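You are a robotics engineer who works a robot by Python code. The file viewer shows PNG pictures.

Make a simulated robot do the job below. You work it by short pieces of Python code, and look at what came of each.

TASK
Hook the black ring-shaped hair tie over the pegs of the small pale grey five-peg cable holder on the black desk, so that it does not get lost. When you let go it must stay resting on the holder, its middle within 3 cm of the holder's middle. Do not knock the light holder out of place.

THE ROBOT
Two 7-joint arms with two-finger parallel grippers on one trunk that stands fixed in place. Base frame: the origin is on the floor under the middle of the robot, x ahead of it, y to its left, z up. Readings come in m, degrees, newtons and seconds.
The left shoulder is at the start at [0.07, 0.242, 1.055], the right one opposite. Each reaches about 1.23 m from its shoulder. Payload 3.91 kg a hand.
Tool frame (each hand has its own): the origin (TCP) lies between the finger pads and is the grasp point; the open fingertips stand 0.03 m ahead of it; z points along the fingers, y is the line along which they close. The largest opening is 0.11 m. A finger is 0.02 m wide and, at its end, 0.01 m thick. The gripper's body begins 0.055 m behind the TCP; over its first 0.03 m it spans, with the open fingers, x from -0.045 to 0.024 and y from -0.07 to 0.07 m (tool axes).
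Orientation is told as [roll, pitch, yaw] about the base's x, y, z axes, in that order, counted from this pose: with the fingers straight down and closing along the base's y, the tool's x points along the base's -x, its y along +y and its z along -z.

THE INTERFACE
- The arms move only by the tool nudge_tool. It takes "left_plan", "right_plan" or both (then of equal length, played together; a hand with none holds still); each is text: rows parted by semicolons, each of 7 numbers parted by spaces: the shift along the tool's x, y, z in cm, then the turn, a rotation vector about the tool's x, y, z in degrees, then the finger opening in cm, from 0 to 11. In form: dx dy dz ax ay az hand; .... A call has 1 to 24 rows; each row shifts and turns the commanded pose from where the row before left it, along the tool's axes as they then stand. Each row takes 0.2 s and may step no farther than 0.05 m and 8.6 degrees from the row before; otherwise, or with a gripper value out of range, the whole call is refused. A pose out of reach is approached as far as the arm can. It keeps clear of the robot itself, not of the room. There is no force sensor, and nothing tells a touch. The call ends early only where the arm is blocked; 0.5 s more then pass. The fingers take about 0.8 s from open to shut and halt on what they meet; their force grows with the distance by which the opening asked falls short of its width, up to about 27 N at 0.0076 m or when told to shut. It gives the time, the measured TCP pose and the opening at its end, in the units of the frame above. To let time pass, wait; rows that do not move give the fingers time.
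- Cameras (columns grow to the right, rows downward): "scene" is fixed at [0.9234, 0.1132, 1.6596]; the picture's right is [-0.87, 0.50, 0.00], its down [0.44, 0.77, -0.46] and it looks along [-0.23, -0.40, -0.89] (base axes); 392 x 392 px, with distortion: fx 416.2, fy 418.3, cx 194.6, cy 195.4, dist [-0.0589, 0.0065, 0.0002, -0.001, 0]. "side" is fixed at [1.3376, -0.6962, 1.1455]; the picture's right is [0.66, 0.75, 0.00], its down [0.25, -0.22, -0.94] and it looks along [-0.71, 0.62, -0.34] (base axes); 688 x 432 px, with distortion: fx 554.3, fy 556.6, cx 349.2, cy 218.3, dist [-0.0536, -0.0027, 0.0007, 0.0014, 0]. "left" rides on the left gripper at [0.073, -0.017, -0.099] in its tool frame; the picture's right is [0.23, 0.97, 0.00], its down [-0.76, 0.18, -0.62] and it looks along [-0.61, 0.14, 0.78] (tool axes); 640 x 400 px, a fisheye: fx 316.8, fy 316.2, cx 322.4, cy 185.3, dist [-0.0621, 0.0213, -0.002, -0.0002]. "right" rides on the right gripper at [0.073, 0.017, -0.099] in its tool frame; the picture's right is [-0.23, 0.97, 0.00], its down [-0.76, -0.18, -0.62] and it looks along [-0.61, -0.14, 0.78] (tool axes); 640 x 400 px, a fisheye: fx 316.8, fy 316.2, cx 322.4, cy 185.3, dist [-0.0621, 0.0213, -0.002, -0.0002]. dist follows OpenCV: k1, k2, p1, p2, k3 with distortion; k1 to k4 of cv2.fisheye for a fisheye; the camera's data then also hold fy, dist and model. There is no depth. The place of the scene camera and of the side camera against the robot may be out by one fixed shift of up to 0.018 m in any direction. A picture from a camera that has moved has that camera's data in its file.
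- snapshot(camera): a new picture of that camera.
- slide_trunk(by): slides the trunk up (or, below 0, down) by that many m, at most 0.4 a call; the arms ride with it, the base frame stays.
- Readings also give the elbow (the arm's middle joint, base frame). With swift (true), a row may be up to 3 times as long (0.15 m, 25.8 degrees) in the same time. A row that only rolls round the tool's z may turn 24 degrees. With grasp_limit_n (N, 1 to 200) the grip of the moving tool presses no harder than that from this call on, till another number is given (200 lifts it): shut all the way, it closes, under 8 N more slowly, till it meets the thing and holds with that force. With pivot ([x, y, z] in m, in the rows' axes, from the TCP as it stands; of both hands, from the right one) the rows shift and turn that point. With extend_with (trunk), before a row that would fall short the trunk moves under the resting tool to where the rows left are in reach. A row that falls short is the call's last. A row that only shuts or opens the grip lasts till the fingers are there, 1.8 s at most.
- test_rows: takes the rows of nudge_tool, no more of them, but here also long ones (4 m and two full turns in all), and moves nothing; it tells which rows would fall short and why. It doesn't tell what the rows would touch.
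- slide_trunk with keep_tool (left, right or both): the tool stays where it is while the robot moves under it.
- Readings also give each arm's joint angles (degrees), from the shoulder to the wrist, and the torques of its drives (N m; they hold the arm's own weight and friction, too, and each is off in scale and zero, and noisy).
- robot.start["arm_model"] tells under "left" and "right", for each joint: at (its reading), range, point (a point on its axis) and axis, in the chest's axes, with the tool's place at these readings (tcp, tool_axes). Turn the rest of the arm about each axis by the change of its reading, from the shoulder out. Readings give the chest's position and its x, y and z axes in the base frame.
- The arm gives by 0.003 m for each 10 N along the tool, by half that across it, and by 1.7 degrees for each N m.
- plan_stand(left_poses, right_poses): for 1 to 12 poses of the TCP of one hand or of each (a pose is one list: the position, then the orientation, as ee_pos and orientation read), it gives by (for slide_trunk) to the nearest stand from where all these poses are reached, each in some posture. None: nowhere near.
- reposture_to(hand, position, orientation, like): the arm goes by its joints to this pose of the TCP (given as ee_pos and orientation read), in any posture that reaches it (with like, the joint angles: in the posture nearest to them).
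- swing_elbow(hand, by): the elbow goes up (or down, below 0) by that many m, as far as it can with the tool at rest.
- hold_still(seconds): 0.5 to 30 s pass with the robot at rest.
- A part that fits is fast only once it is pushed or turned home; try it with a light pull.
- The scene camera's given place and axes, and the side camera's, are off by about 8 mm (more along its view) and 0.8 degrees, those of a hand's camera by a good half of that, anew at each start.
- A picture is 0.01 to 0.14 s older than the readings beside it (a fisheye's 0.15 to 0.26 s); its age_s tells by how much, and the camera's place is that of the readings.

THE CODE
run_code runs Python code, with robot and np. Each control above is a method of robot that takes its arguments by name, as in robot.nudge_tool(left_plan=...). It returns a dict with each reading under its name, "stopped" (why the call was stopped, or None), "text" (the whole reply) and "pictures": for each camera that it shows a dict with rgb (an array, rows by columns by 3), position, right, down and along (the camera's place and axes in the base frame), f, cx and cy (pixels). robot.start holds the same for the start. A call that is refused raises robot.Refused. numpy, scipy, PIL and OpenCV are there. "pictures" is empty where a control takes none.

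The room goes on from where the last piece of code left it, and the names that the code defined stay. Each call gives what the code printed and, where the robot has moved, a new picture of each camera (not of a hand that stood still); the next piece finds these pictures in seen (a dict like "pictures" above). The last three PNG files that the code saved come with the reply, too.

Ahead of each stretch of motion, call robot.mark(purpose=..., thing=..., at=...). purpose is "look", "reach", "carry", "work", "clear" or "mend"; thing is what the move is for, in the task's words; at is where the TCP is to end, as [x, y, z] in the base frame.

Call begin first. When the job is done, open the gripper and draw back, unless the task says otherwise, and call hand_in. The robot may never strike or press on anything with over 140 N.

Request:
begin()

```text
The code runs in /workdir/runs/start0.
time_s: 0.0
left_ee_pos: [0.849, 0.2217, 0.9691]
left_orientation: [0.1, 0.0, 0.0]
left_finger_gap: 0.1099
left_joint angles: [78.1, 38.2, -60.2, 91.8, 80.3, -112.1, 49.2]
left_joint torques: [51.52, 1.77, 17.77, 1.21, -0.39, -0.65, -0.11]
left_elbow: [0.5084, 0.5512, 0.9806]
right_ee_pos: [0.6063, -0.4354, 0.9543]
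right_orientation: [0.0, 0.0, 0.0]
right_finger_gap: 0.1102
right_joint angles: [58.9, 72.1, -42.3, 122.4, -88.7, 109.6, -133.4]
right_joint torques: [36.11, 13.51, 17.51, 1.54, -0.52, 0.01, -0.2]
right_elbow: [0.2471, -0.7494, 0.9803]
trunk travel left (down, up): [-0.5, 0.44]
chest position: [0.0093, -0.0021, 1.0545]
chest axes: [[1.0, 0.0, -0.009], [0.0, 1.0, 0.0017], [0.009, -0.0017, 1.0]]
at 0 s; pictures: scene, right, left, side
```

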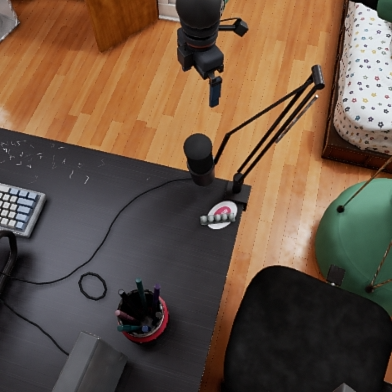

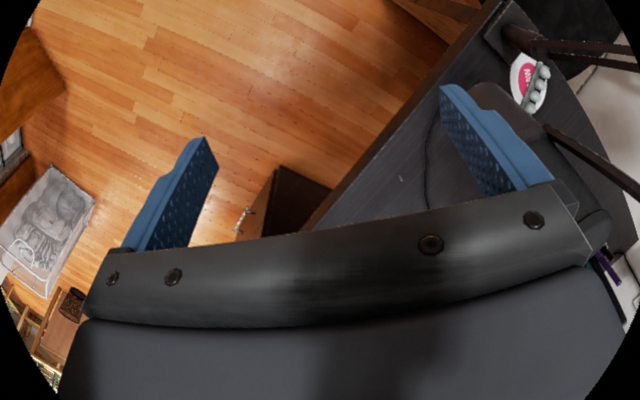

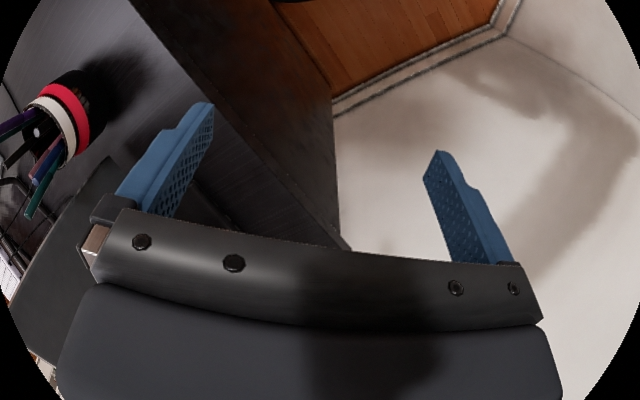

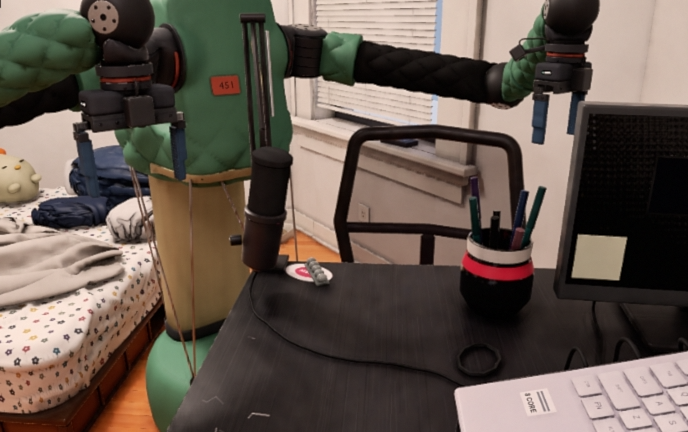

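```python
import numpy as np, cv2
from PIL import Image
S=robot.start
print(S.keys())
for k,p in S['pictures'].items():
    print(k,{a:(b if a!='rgb' else b.shape) for a,b in p.items()})
print(S['arm_model'])
def crop(p,x0,y0,x1,y1,s,name,g=1.0):
    im=p['rgb'][y0:y1,x0:x1]
    im=(255*(im/255.)**g).astype(np.uint8)
    im=cv2.resize(im,None,fx=s,fy=s,interpolation=cv2.INTER_CUBIC)
    Image.fromarray(im).save(name)
P=S['pictures']
crop(P['scene'],60,110,280,350,4,'a.png',0.7)
crop(P['side'],210,130,560,400,3,'b.png',0.7)
crop(P['right'],440,0,640,200,4,'c.png',0.8)
```

```text
dict_keys(['stopped', 'text', 'time_s', 'left_ee_pos', 'left_orientation', 'left_finger_gap', 'left_joint angles', 'left_joint torques', 'left_elbow', 'right_ee_pos', 'right_orientation', 'right_finger_gap', 'right_joint angles', 'right_joint torques', 'right_elbow', 'trunk travel left (down, up)', 'chest position', 'chest axes', 'pictures', 'arm_model'])
scene {'position': array([0.9234, 0.1132, 1.6596]), 'right': array([-0.8663,  0.4995,  0.    ]), 'down': array([ 0.4442,  0.7704, -0.4574]), 'along': array([-0.2285, -0.3963, -0.8892]), 'f': 416.2, 'cx': 194.6, 'cy': 195.4, 'fy': 418.3, 'dist': array([-0.0589,  0.0065,  0.0002, -0.001 ,  0.    ]), 'model': 'radial', 'age_s': 0.03, 'rgb': (392, 392, 3)}
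right {'position': array([ 0.5335, -0.4188,  1.0522]), 'right': array([0.2273, 0.9739, 0.002 ]), 'down': array([ 0.762 , -0.1791,  0.6223]), 'along': array([ 0.6064, -0.1399, -0.7828]), 'f': 316.8, 'cx': 322.4, 'cy': 185.3, 'fy': 316.2, 'dist': array([-0.0621,  0.0213, -0.002 , -0.0002]), 'model': 'fisheye', 'age_s': 0.181, 'rgb': (400, 640, 3)}
left {'position': array([0.7769, 0.2026, 1.0667]), 'right': array([-0.2274,  0.9738,  0.0012]), 'down': array([0.7615, 0.1771, 0.6234]), 'along': array([ 0.6068,  0.1427, -0.7819]), 'f': 316.8, 'cx': 322.4, 'cy': 185.3, 'fy': 316.2, 'dist': array([-0.0621,  0.0213, -0.002 , -0.0002]), 'model': 'fisheye', 'age_s': 0.186, 'rgb': (400, 640, 3)}
side {'position': array([ 1.3376, -0.6962,  1.1455]), 'right': array([0.658, 0.753, 0.   ]), 'down': array([ 0.2548, -0.2227, -0.941 ]), 'along': array([-0.7086,  0.6192, -0.3384]), 'f': 554.3, 'cx': 349.2, 'cy': 218.3, 'fy': 556.6, 'dist': array([-0.0536, -0.0027,  0.0007,  0.0014,  0.    ]), 'model': 'radial', 'age_s': 0.039, 'rgb': (432, 688, 3)}
{'left': {'at': [78.08, 38.17, -60.16, 91.84, 80.29, -112.09, 49.21], 'range': [[-66.0, 170.0], [-23.0, 147.0], [-147.0, 147.0], [2.0, 144.0], [-164.0, 164.0], [-115.0, 115.0], [-172.0, 172.0]], 'point': [[0.0605, 0.1577, 0.001], [0.0605, 0.2443, 0.0009], [0.1856, 0.3445, -0.0245], [0.5004, 0.5531, -0.0696], [0.6254, 0.4633, -0.013], [0.8287, 0.2254, 0.1186], [0.8297, 0.2253, 0.0636]], 'axis': [[0.0, -1.0, 0.0017], [0.1978, 0.0017, 0.9802], [-0.7706, -0.6178, 0.1566], [0.1299, -0.3927, -0.9104], [-0.5988, 0.7008, -0.3877], [-0.757, -0.6533, -0.0115], [-0.017, 0.002, 0.9999]], 'slides': [False, False, False, False, False, False, False], 'tcp': [0.832, 0.225, -0.0714], 'tool_axes': [[-0.9999, 0.0, -0.017], [0.0, 1.0, -0.002], [0.017, -0.002, -0.9999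]]}, 'right': {'at': [58.87, 72.06, -42.32, 122.4, -88.72, 109.62, -133.36], 'range': [[-66.0, 170.0], [-23.0, 147.0], [-147.0, 147.0], [2.0, 144.0], [-164.0, 164.0], [-115.0, 115.0], [-172.0, 172.0]], 'point': [[0.0605, -0.1541, 0.0016], [0.0605, -0.2407, 0.0017], [0.1035, -0.3951, -0.0235], [0.2383, -0.7476, -0.0708], [0.3675, -0.6638, -0.0144], [0.5852, -0.4311, 0.1026], [0.5861, -0.4312, 0.0476]], 'axis': [[0.0, -1.0, 0.0017], [-0.5093, -0.0015, -0.8606], [0.2651, -0.9516, -0.1552], [-0.2625, -0.2261, 0.9381], [0.6413, 0.6855, 0.3447], [-0.7267, 0.6868, -0.0139], [0.0166, -0.0026, -0.9999]], 'slides': [False, False, False, False, False, False, False], 'tcp': [0.5884, -0.4316, -0.0874], 'tool_axes': [[-0.9999, 0.0003, -0.0166], [0.0004, 1.0, -0.0026], [0.0166, -0.0026, -0.9999]]}}
at 0 s; pictures: a.png, b.png, c.png
```

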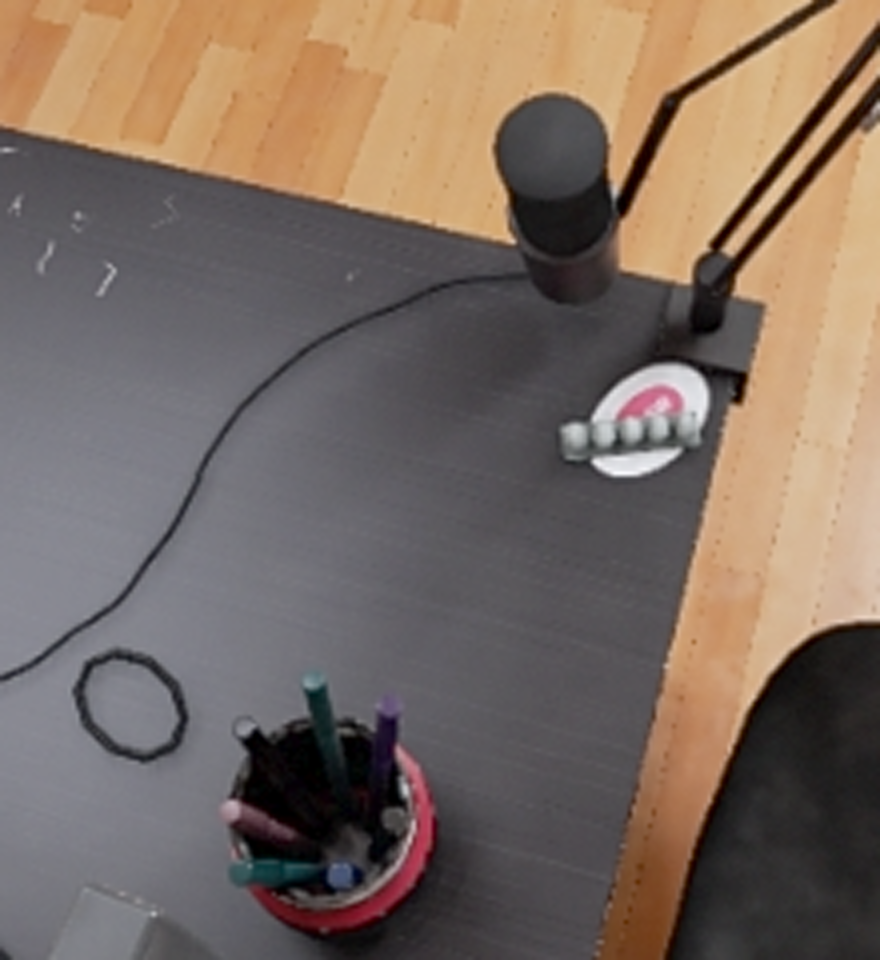

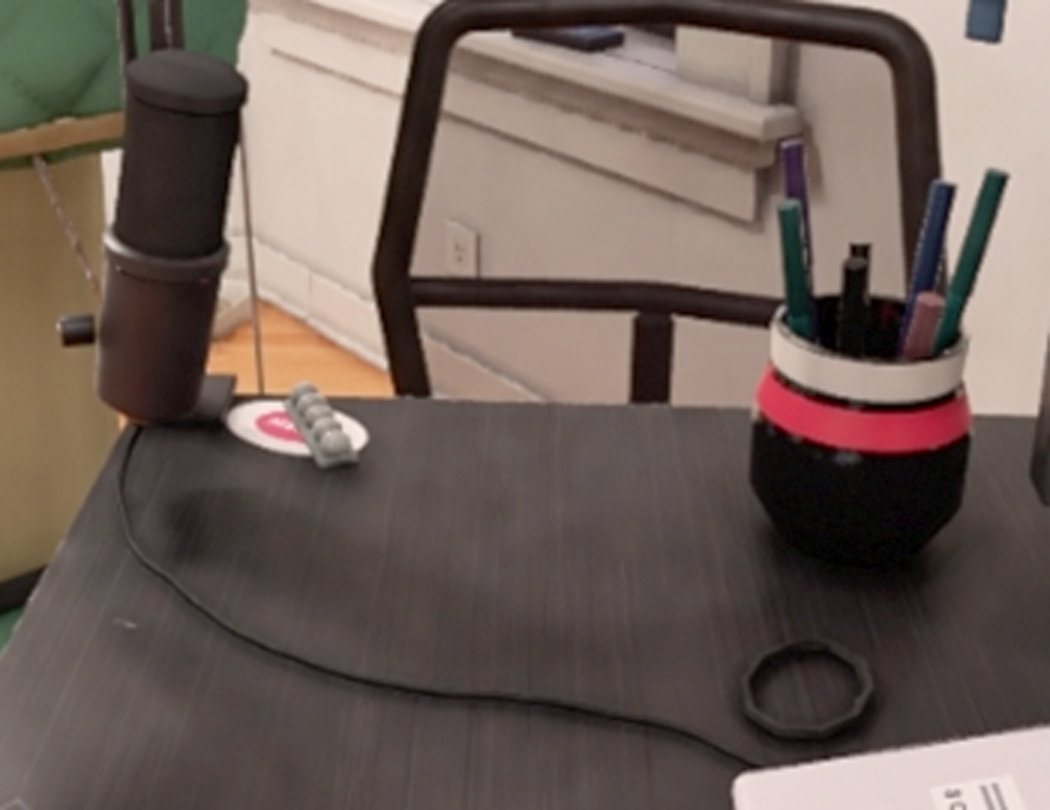

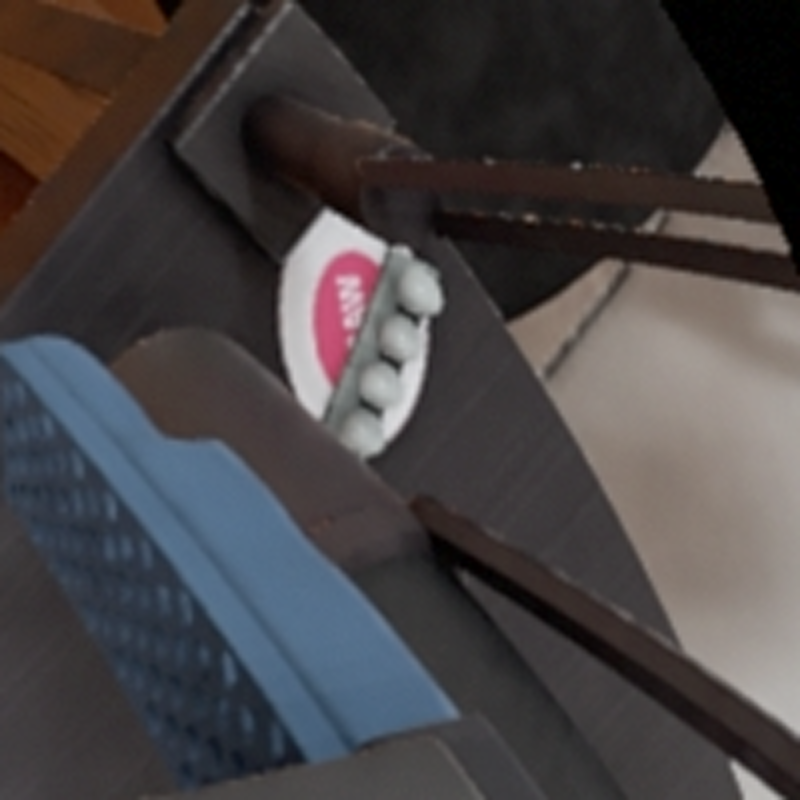

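```python
def ray(p,u,v):
    K=np.array([[p['f'],0,p['cx']],[0,p['fy'],p['cy']],[0,0,1.]])
    pt=np.array([[[u,v]]],float)
    if p['model']=='fisheye':
        n=cv2.fisheye.undistortPoints(pt,K,np.array(p['dist'],float))[0,0]
    else:
        n=cv2.undistortPoints(pt,K,np.array(p['dist'],float))[0,0]
    d=n[0]*p['right']+n[1]*p['down']+p['along']
    return np.array(p['position']),d/np.linalg.norm(d)
def proj(p,X):
    X=np.atleast_2d(np.array(X,float))-p['position']
    c=np.stack([X@p['right'],X@p['down'],X@p['along']],1)
    K=np.array([[p['f'],0,p['cx']],[0,p['fy'],p['cy']],[0,0,1.]])
    if p['model']=='fisheye':
        r=np.hypot(c[:,0],c[:,1]);th=np.arctan2(r,c[:,2]);k=p['dist']
        td=th*(1+k[0]*th**2+k[1]*th**4+k[2]*th**6+k[3]*th**8)
        return np.stack([p['cx']+p['f']*td*c[:,0]/r,p['cy']+p['fy']*td*c[:,1]/r],1)
    return cv2.projectPoints(c,np.zeros(3),np.zeros(3),K,np.array(p['dist'],float))[0][:,0]
def tri(*obs):
    A=np.zeros((3,3));b=np.zeros(3);R=[]
    for p,u,v in obs:
        o,d=ray(p,u,v);M=np.eye(3)-np.outer(d,d);A+=M;b+=M@o;R.append((o,M))
    X=np.linalg.solve(A,b)
    return X.round(4),[round(float(np.linalg.norm(M@(X-o))),4) for o,M in R]
def onz(p,u,v,z):
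    o,d=ray(p,u,v);return o+d*(z-o[2])/d[2]
sc,sd,rc,lc=P['scene'],P['side'],P['right'],P['left']
def A_(x,y): return (sc,60+(x+.5)/4-.5,110+(y+.5)/4-.5)
def B_(x,y): return (sd,210+(x+.5)/3-.5,130+(y+.5)/3-.5)
def C_(x,y): return (rc,440+(x+.5)/4-.5,(y+.5)/4-.5)
print('tie',tri(A_(131,704),B_(807,690)))
print('peg far(x+)',tri(A_(574,436),B_(333,440)))
print('peg near',tri(A_(687,424),B_(303,394)),tri(A_(687,424),B_(303,394),C_(420,285)))
print('mic top',tri(A_(552,145),B_(186,78)))
print('mic bot',tri(A_(573,262),B_(148,395)))
print('purple',tri(A_(388,705),B_(792,145)))
print('green',tri(A_(315,683),B_(790,205)))
print('green2',tri(A_(240,873),B_(996,174)))
print('blue',tri(A_(342,876),B_(943,186)))
print('desk corner clamp',tri(A_(763,305),C_(290,3)))
print('scratch',tri(A_(351,275),B_(125,623)))
crop(sc,185,180,255,245,14,'a.png',0.9)
crop(sd,270,240,350,300,12,'b.png',0.9)
crop(sd,440,325,520,390,12,'c.png',0.6)
```

```text
tie (array([ 1.0039, -0.2045,  0.7586]), [0.007, 0.007])
peg far(x+) (array([ 0.7125, -0.2165,  0.7692]), [0.006, 0.006])
peg near (array([ 0.6511, -0.1901,  0.7673]), [0.0067, 0.0067]) (array([ 0.6514, -0.1904,  0.7673]), [0.0068, 0.0067, 0.0005])
mic top (array([ 0.69  , -0.2816,  0.9685]), [0.0061, 0.0061])
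mic bot (array([ 0.6653, -0.2987,  0.8041]), [0.0072, 0.0072])
purple (array([ 0.8898, -0.0835,  0.94  ]), [0.0058, 0.0058])
green (array([ 0.9128, -0.1136,  0.9229]), [0.0058, 0.0058])
green2 (array([ 0.9768, -0.0522,  0.9389]), [0.0051, 0.0051])
blue (array([ 0.9403, -0.0332,  0.9213]), [0.0052, 0.0052])
desk corner clamp (array([ 0.5678, -0.2379,  0.7727]), [0.0028, 0.0028])
scratch (array([ 0.7747, -0.3832,  0.757 ]), [0.0069, 0.0069])
at 0 s; pictures: a.png, b.png, c.png
```

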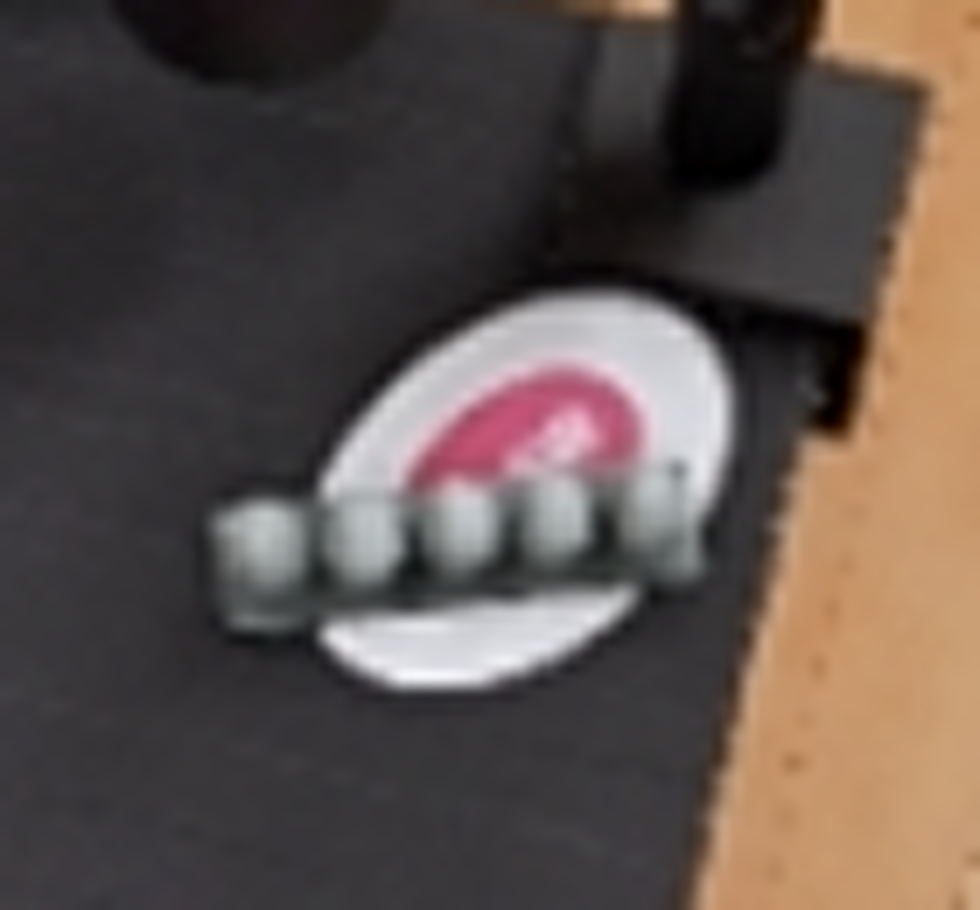

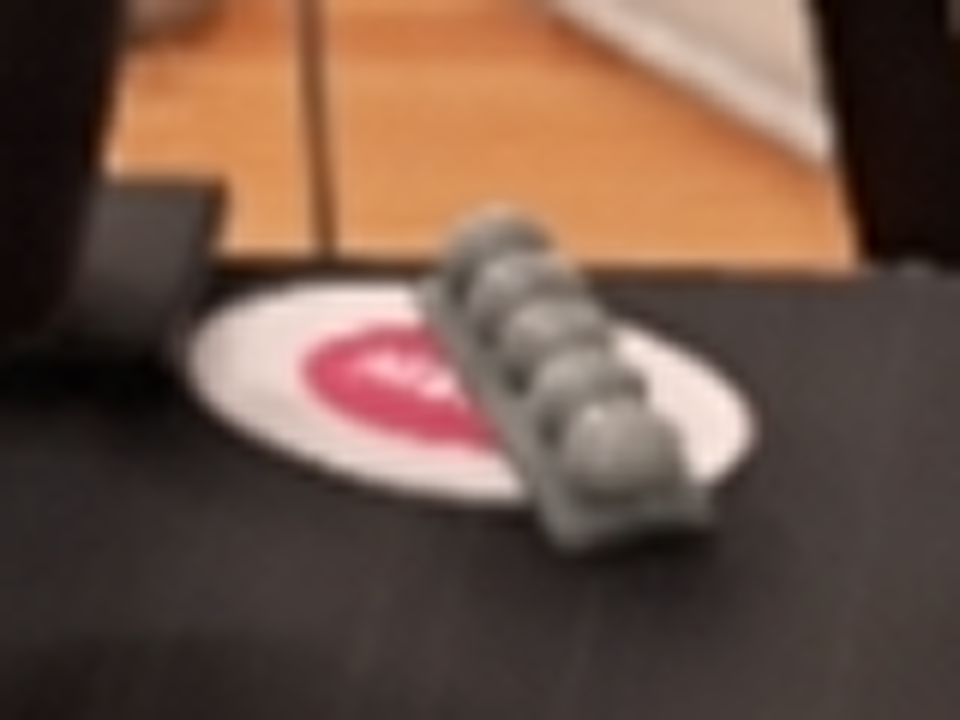

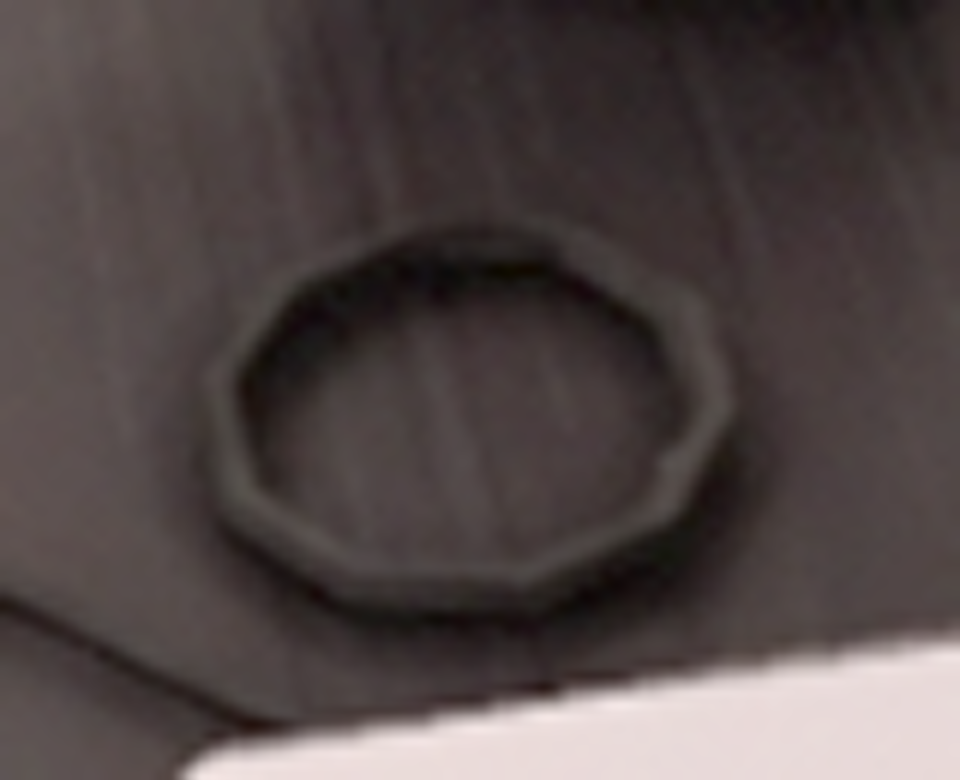

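```python
crop(sc,150,0,350,220,5,'a.png',0.7)
crop(sd,50,0,330,290,4,'b.png',0.7)
crop(sd,440,0,688,240,4,'c.png',0.7)
```

```text
at 0 s; pictures: a.png, b.png, c.png
```

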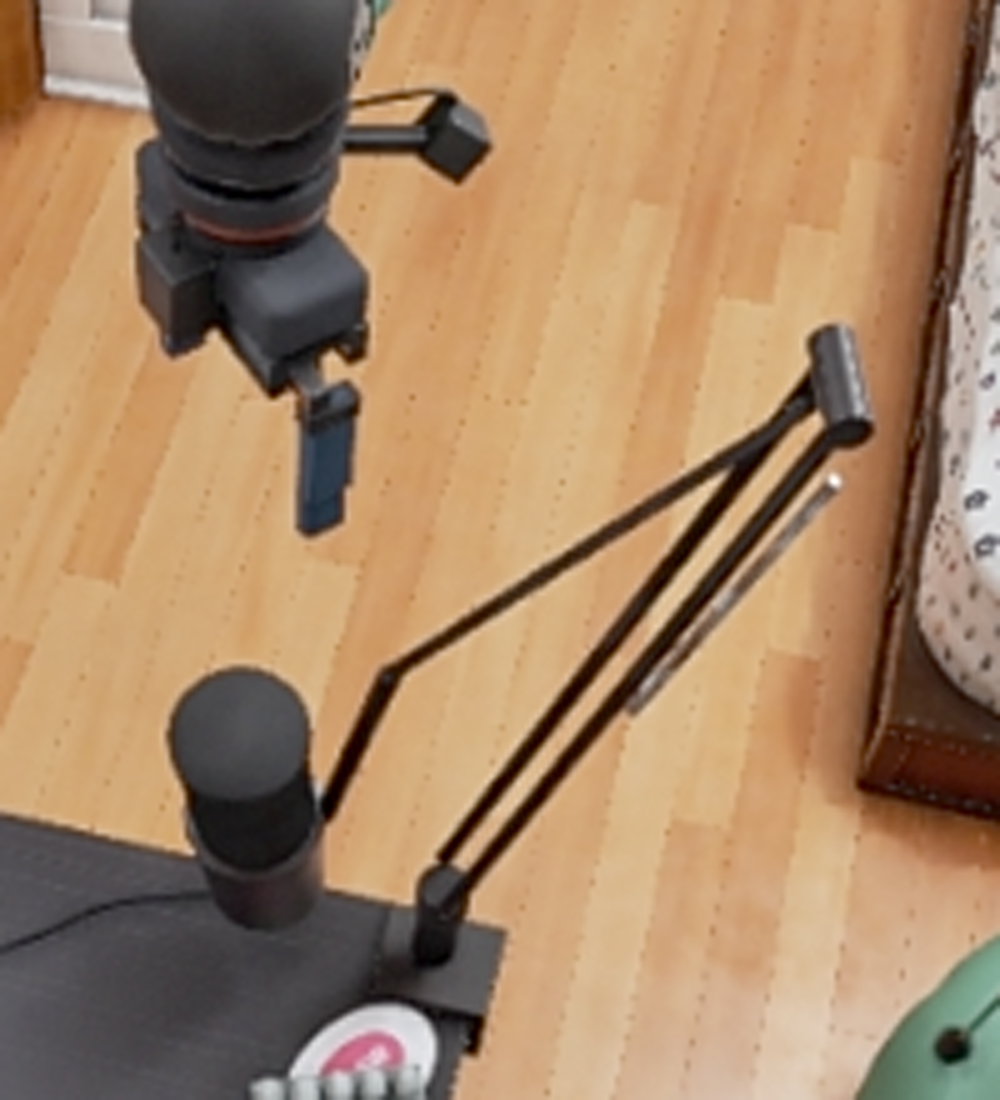

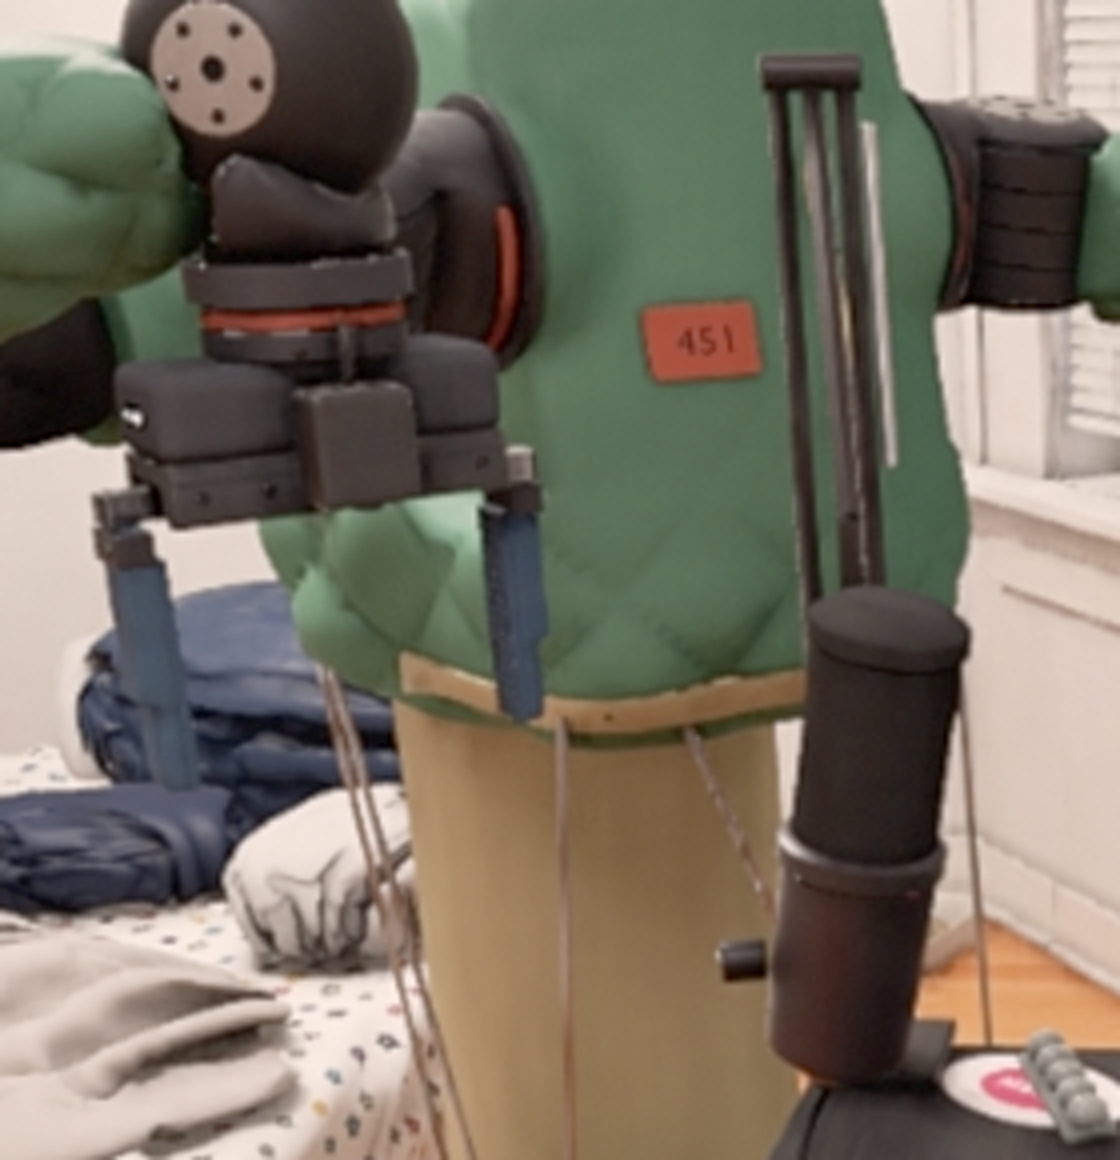

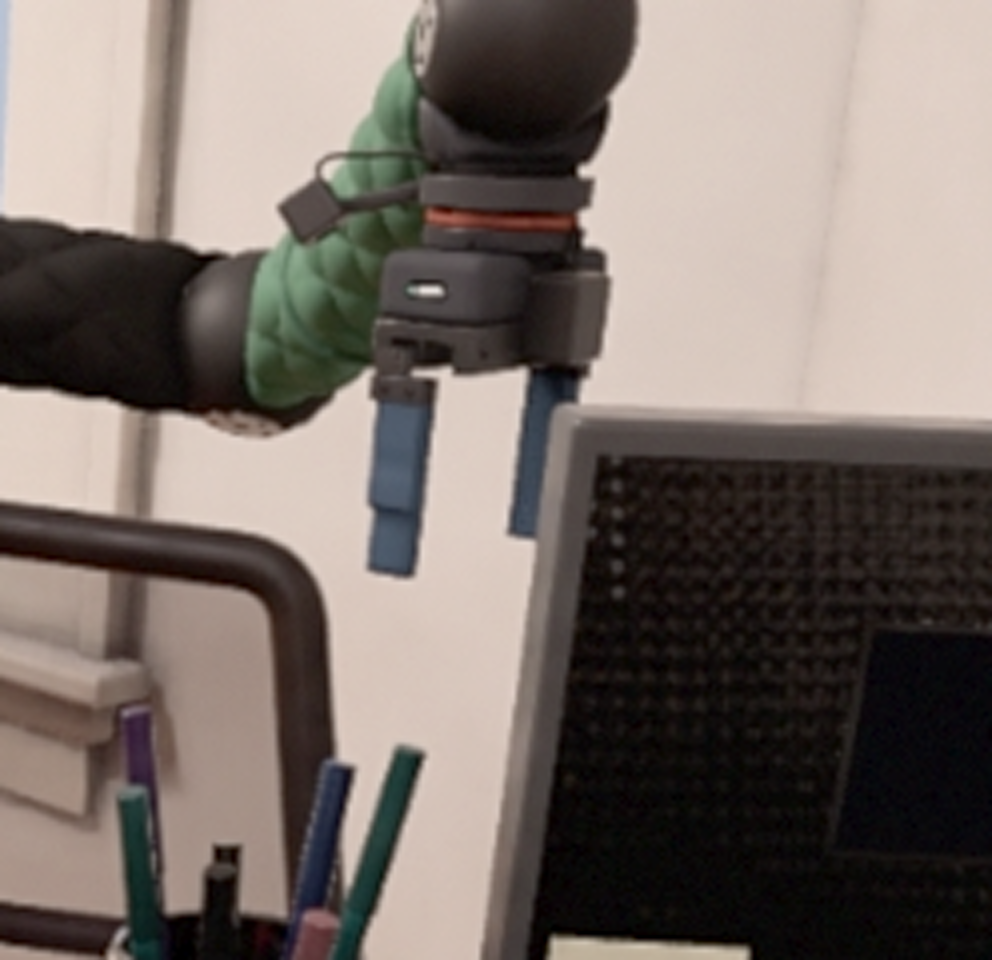

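```python
def px(p,x0,y0,s): return lambda x,y:(p,x0+(x+.5)/s-.5,y0+(y+.5)/s-.5)
a=px(sc,150,0,5);b=px(sd,50,0,4);c=px(sd,440,0,4)
print('boom elbow -y',tri(a(828,338),b(763,73)))
print('boom elbow +y',tri(a(852,430),b(860,70)))
print('boom knee',tri(a(388,678),b(850,520)))
print('spring top',tri(a(833,483),b(868,125)))
print('spring bot',tri(a(632,710),b(890,465)))
print('r finger +y',tri(a(320,525),b(525,716)))
print('monitor top corner',tri(A_(90,888),c(560,408)),tri(A_(163,912),c(560,408)))
print('r hand cam',tri(a(455,140),C_(0,0)) if 0 else '')
for nm,p in (('sd',sd),('sc',sc)):
    for X in ([0.6063,-0.4354+0.06,0.9243],[0.6063,-0.4354-0.06,0.9243],[0.849,0.2217-.06,0.9391],[0.849,0.2217+.06,0.9391]):
        print(nm,X,proj(p,X).round(1))
print(b(525,716)[1:],b(177,786)[1:],c(392,573)[1:],c(530,535)[1:],a(320,525)[1:])
for z in (0.75,):
    print('desk edges sc',[onz(sc,u,v,z).round(3) for u,v in [(0,128),(180,170),(241,215),(200,388)]])
    print('cup',onz(sd,497,305,z))
    print('clamp post',onz(*a(433,950),0.772))
    print('kbd',onz(sc,45,194,0.77),onz(sc,28,237,0.77),onz(sd,455,388,0.77),tri((sc,45,194),(sd,455,388)),tri((sc,28,237),(sd,455,388)))
crop(sc,0,150,200,392,4,'a.png',0.6)
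crop(sc,190,160,392,392,4,'b.png',0.6)
crop(sd,420,230,688,432,4,'c.png',0.6)
```

```text
boom elbow -y (array([ 0.5088, -0.2114,  1.1533]), [0.0059, 0.0059])
boom elbow +y (array([ 0.5268, -0.1765,  1.1538]), [0.0056, 0.0056])
boom knee (array([ 0.636 , -0.2602,  0.9945]), [0.0051, 0.0051])
spring top (array([ 0.5288, -0.1748,  1.132 ]), [0.0053, 0.0053])
spring bot (array([ 0.5664, -0.1971,  1.0001]), [0.0063, 0.0063])
r finger +y (array([ 0.5931, -0.377 ,  0.9336]), [0.007, 0.007])
monitor top corner (array([ 1.0149, -0.0486,  1.0539]), [0.002, 0.002]) (array([ 0.9998, -0.0273,  1.0507]), [0.0061, 0.0061])
r hand cam 
sd [0.6063, -0.3754, 0.9243] [[182.5 183.7]]
sd [0.6063, -0.4954, 0.9243] [[ 97.7 200.8]]
sd [0.849, 0.1617, 0.9391] [[538.  147.5]]
sd [0.849, 0.2817, 0.9391] [[572.4 138.4]]
sc [0.6063, -0.3754, 0.9243] [[208.4 113.3]]
sc [0.6063, -0.4954, 0.9243] [[182.   77.8]]
sc [0.849, 0.1617, 0.9391] [[251.3 410.5]]
sc [0.849, 0.2817, 0.9391] [[295.6 487.5]]
(180.875, 178.625) (93.875, 196.125) (537.625, 142.875) (572.125, 133.375) (213.6, 104.6)
desk edges sc [array([ 1.045, -0.734,  0.75 ]), array([ 0.686, -0.373,  0.75 ]), array([ 0.619, -0.191,  0.75 ]), array([0.896, 0.088, 0.75 ])]
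cup [ 0.93629659 -0.05602369  0.75      ]
clamp post [ 0.60033976 -0.24574107  0.772     ]
kbd [ 1.00700203 -0.46771124  0.77      ] [ 1.08122007 -0.38217405  0.77      ] [ 1.0356168  -0.27973217  0.77      ] (array([ 1.0455, -0.3825,  0.8523]), [0.0542, 0.0542]) (array([ 1.0762, -0.3463,  0.828 ]), [0.0063, 0.0063])
at 0 s; pictures: a.png, b.png, c.png
```

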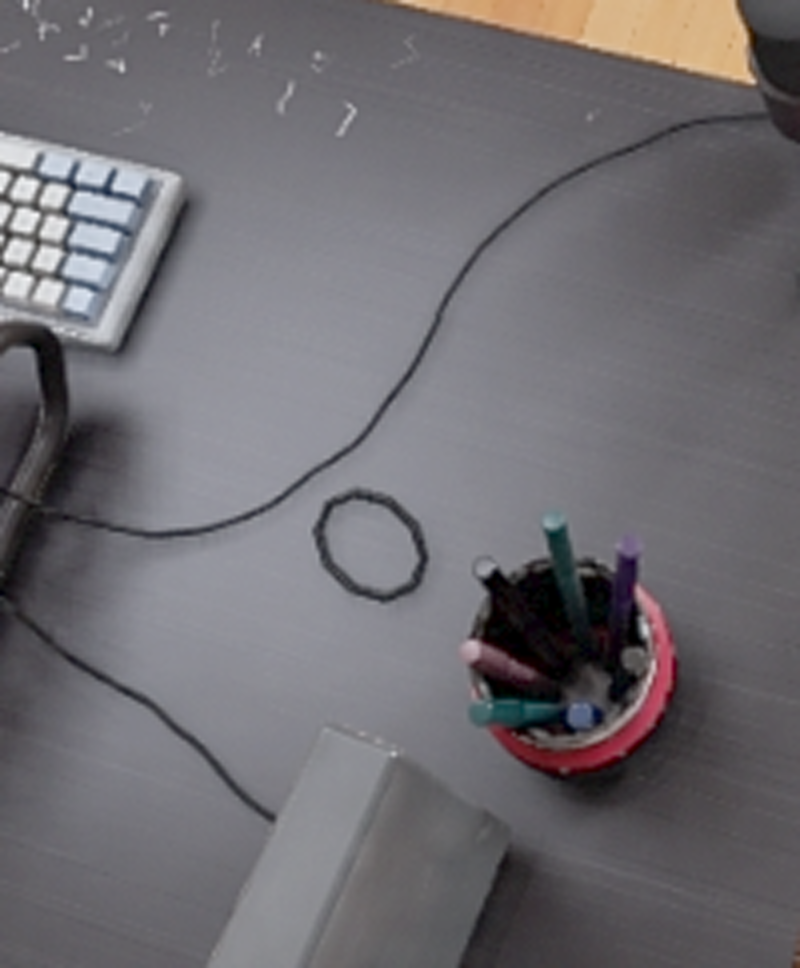

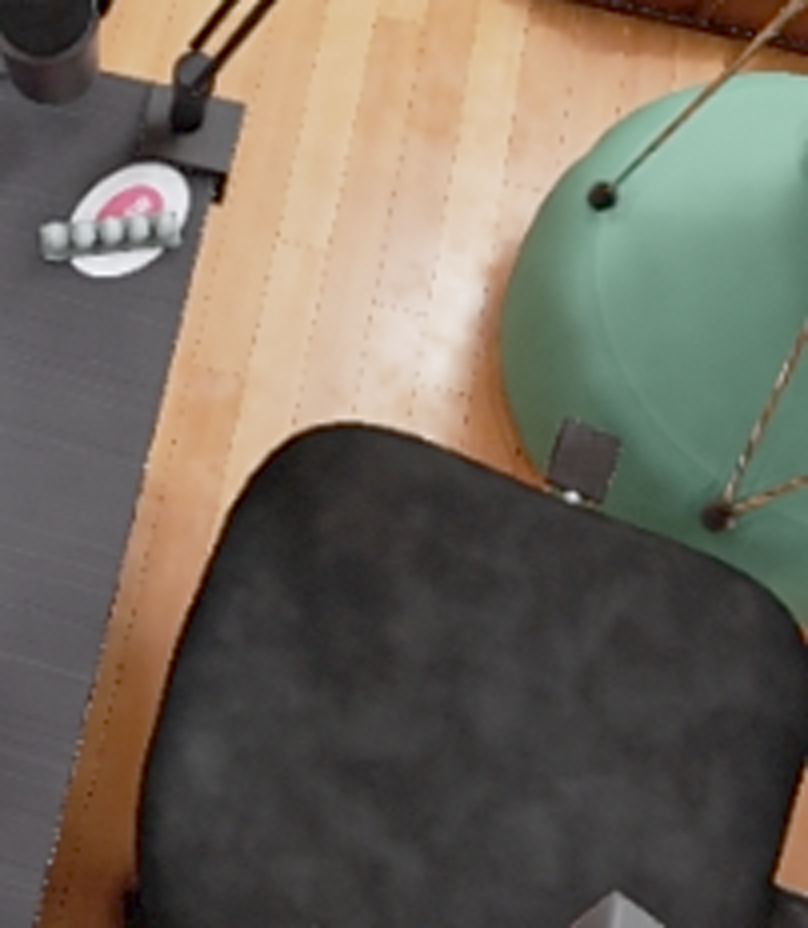

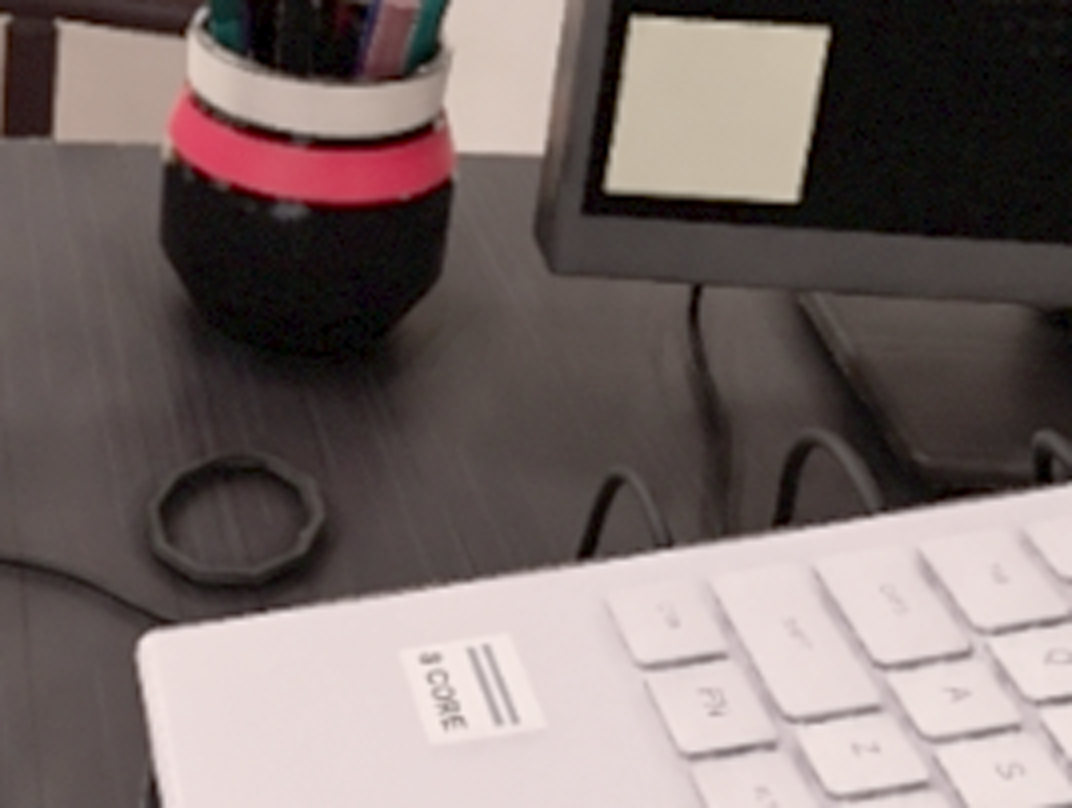

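```python
from scipy.spatial.transform import Rotation as Rot
from scipy.optimize import least_squares
def adj(p,v):
    q=dict(p);R=Rot.from_rotvec(v[3:6]).as_matrix()
    q['position']=p['position']+v[:3]
    for k in('right','down','along'): q[k]=R@p[k]
    return q
def o_(t): return ({id(sc):'sc',id(sd):'sd',id(rc):'rc',id(lc):'lc'}[id(t[0])],t[1],t[2])
pts={
'tie':[A_(131,704),B_(807,690)],
'peg5':[A_(574,436),B_(333,440)],
'peg1':[A_(687,424),B_(303,394),C_(420,285)],
'peg2':[A_(658,427),C_(400,335)],
'peg3':[A_(631,430),C_(380,383)],
'mictop':[A_(552,145),B_(186,78)],
'purple':[A_(388,705),B_(792,145)],
'green':[A_(315,683),B_(790,205)],
'green2':[A_(240,873),B_(996,174)],
'blue':[A_(342,876),B_(943,186)],
'clamp':[A_(763,305),C_(290,3),B_(235,376)],
'scratch':[A_(351,275),B_(125,623),(rc,401,179)],
'boomA':[a(828,338),b(763,73)],'boomB':[a(852,430),b(860,70)],
'spring':[a(833,483),b(868,125)],'knee':[a(388,678),b(850,520)],
'moncorner':[A_(90,888),c(580,410)],
}
known=[([0.6063,-0.3754,0.9243],b(525,716)),([0.6063,-0.4954,0.9243],b(177,786)),([0.849,0.1617,0.9391],c(392,573)),([0.849,0.2817,0.9391],c(530,535)),([0.6063,-0.3754,0.9243],a(320,525)),([0.5335,-0.4188,1.0522],a(455,145)),([0.7769,0.2026,1.0667],c(312,212))]
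names=list(pts)
X0=np.array([tri(*pts[n])[0] for n in names])
def cams(v): return {'sc':adj(sc,v[0:6]+np.r_[v[18:21],0,0,0]),'sd':adj(sd,v[6:12]+np.r_[v[18:21],0,0,0]),'rc':adj(rc,v[12:18])}
def res(v):
    C=cams(v);X=v[21:].reshape(-1,3);r=[]
    for n,x in zip(names,X):
        for t in pts[n]:
            k,u,w=o_(t);r+=list((proj(C[k],x)[0]-[u,w])/0.7)
    for i,(x,t) in enumerate(known):
        k,u,w=o_(t);r+=list((proj(C[k],x)[0]-[u,w])/(1.0 if i<5 else 4))
    r+=list(v[0:3]/.006)+list(v[3:6]/.01)+list(v[6:9]/.006)+list(v[9:12]/.01)+list(v[12:15]/.003)+list(v[15:18]/.006)+list(v[18:21]/.008)
    return np.array(r)
sol=least_squares(res,np.r_[np.zeros(21),X0.ravel()],loss='soft_l1')
v=sol.x;print(v[:21].round(4));print(res(v).round(1))
CC=cams(v);sc2,sd2,rc2=CC['sc'],CC['sd'],CC['rc']
W={n:x for n,x in zip(names,v[21:].reshape(-1,3))}
for n in names: print(n,W[n].round(4))
```

```text
[ 0.002   0.0004 -0.0045  0.0025 -0.0068  0.0044  0.0002  0.0016  0.0003
 -0.0025  0.0031  0.0039  0.005  -0.0008 -0.0007 -0.001  -0.0016 -0.0061
  0.0042  0.0038 -0.0087]
[ -0.2   0.4  -0.2  -0.    0.2  -0.8   0.4   0.2   0.1  -0.2   0.3  -0.1
  -0.2  -0.    0.1   0.   -0.    0.1  -0.2  -0.    0.1  -0.1  -0.    0.1
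  -0.   -0.   -0.1   0.2  -0.2  -0.   -0.1   0.1  -0.1  -0.    0.2  -0.3
   0.3   0.    0.2  -0.3   0.3   0.1   0.5   1.1   0.2   0.4 -36.5   0.1
  -0.1  -0.2   0.2  -0.1  -0.2  -0.1  -0.    0.5  -0.3  -0.3  -0.    0.2
  -0.2  -0.1   0.   -0.2   0.1   0.1   0.1  -0.9   0.5   0.3  -0.1   0.2
  -0.2  -0.   -0.9   0.3   0.8  -0.3  -0.2  -0.4   0.1   0.3  -0.8   0.1
  -1.4   1.5   0.9   2.3   0.3   0.1  -0.8   0.2  -0.7   0.4   0.    0.3
   0.   -0.3   0.3   0.4   1.7  -0.3  -0.2  -0.2  -0.3  -1.    0.5   0.5
  -1.1]
tie [ 1.0118 -0.1992  0.7501]
peg5 [ 0.7223 -0.2137  0.7613]
peg1 [ 0.6615 -0.1872  0.7595]
peg2 [ 0.6773 -0.1938  0.7592]
peg3 [ 0.6924 -0.2004  0.7591]
mictop [ 0.7005 -0.2787  0.9591]
purple [ 0.8974 -0.0795  0.931 ]
green [ 0.9204 -0.1094  0.914 ]
green2 [ 0.9835 -0.0476  0.9301]
blue [ 0.9472 -0.029   0.9126]
clamp [ 0.5792 -0.23    0.7554]
scratch [ 0.7857 -0.3791  0.7496]
boomA [ 0.5198 -0.2097  1.1423]
boomB [ 0.5373 -0.1749  1.1429]
spring [ 0.5394 -0.1731  1.1213]
knee [ 0.6466 -0.2578  0.9851]
moncorner [ 1.0237 -0.0422  1.0447]
at 0 s; pictures: none, as the robot has not moved
```

```python
def ortho(p,cx,cy,z,half,res=0.0002,g=0.7,grid=0.01):
    n=int(2*half/res)
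    # image: right = -y ; up = +x
    xs=cx+half-(np.arange(n)+.5)*res; ys=cy+half-(np.arange(n)+.5)*res
    XX,YY=np.meshgrid(xs,ys,indexing='ij')
    uv=proj(p,np.stack([XX.ravel(),YY.ravel(),np.full(n*n,z)],1)).reshape(n,n,2).astype(np.float32)
    im=cv2.remap(p['rgb'],uv[...,0],uv[...,1],cv2.INTER_CUBIC)
    im=np.ascontiguousarray((255*(im/255.)**g).astype(np.uint8))
    if grid:
        for gx in np.arange(np.ceil((cx-half)/grid),np.floor((cx+half)/grid)+1)*grid:
            r=int((cx+half-gx)/res); cv2.putText(im,'%.2f'%gx,(0,r),0,0.35,(255,255,0),1)
            for gy in np.arange(np.ceil((cy-half)/grid),np.floor((cy+half)/grid)+1)*grid:
                q=int((cy+half-gy)/res); cv2.circle(im,(q,r),1,(0,255,255),-1)
        for gy in np.arange(np.ceil((cy-half)/grid),np.floor((cy+half)/grid)+1)*grid:
            q=int((cy+half-gy)/res); cv2.putText(im,'%.2f'%gy,(q-15,10),0,0.35,(255,255,0),1)
    return im
Image.fromarray(np.hstack([ortho(sc2,1.012,-0.2,0.75,0.06,g=.6),ortho(sd2,1.012,-0.2,0.75,0.06,g=.5)])).save('a.png')
Image.fromarray(np.hstack([ortho(sc2,0.692,-0.2,0.759,0.06,g=.9),ortho(rc2,0.692,-0.2,0.759,0.06,g=.9)])).save('b.png')
Image.fromarray(ortho(sc2,0.85,-0.15,0.747,0.4,res=0.0008,g=.6,grid=0.05)).save('c.png')
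```

```text
at 0 s; pictures: a.png, b.png, c.png
```

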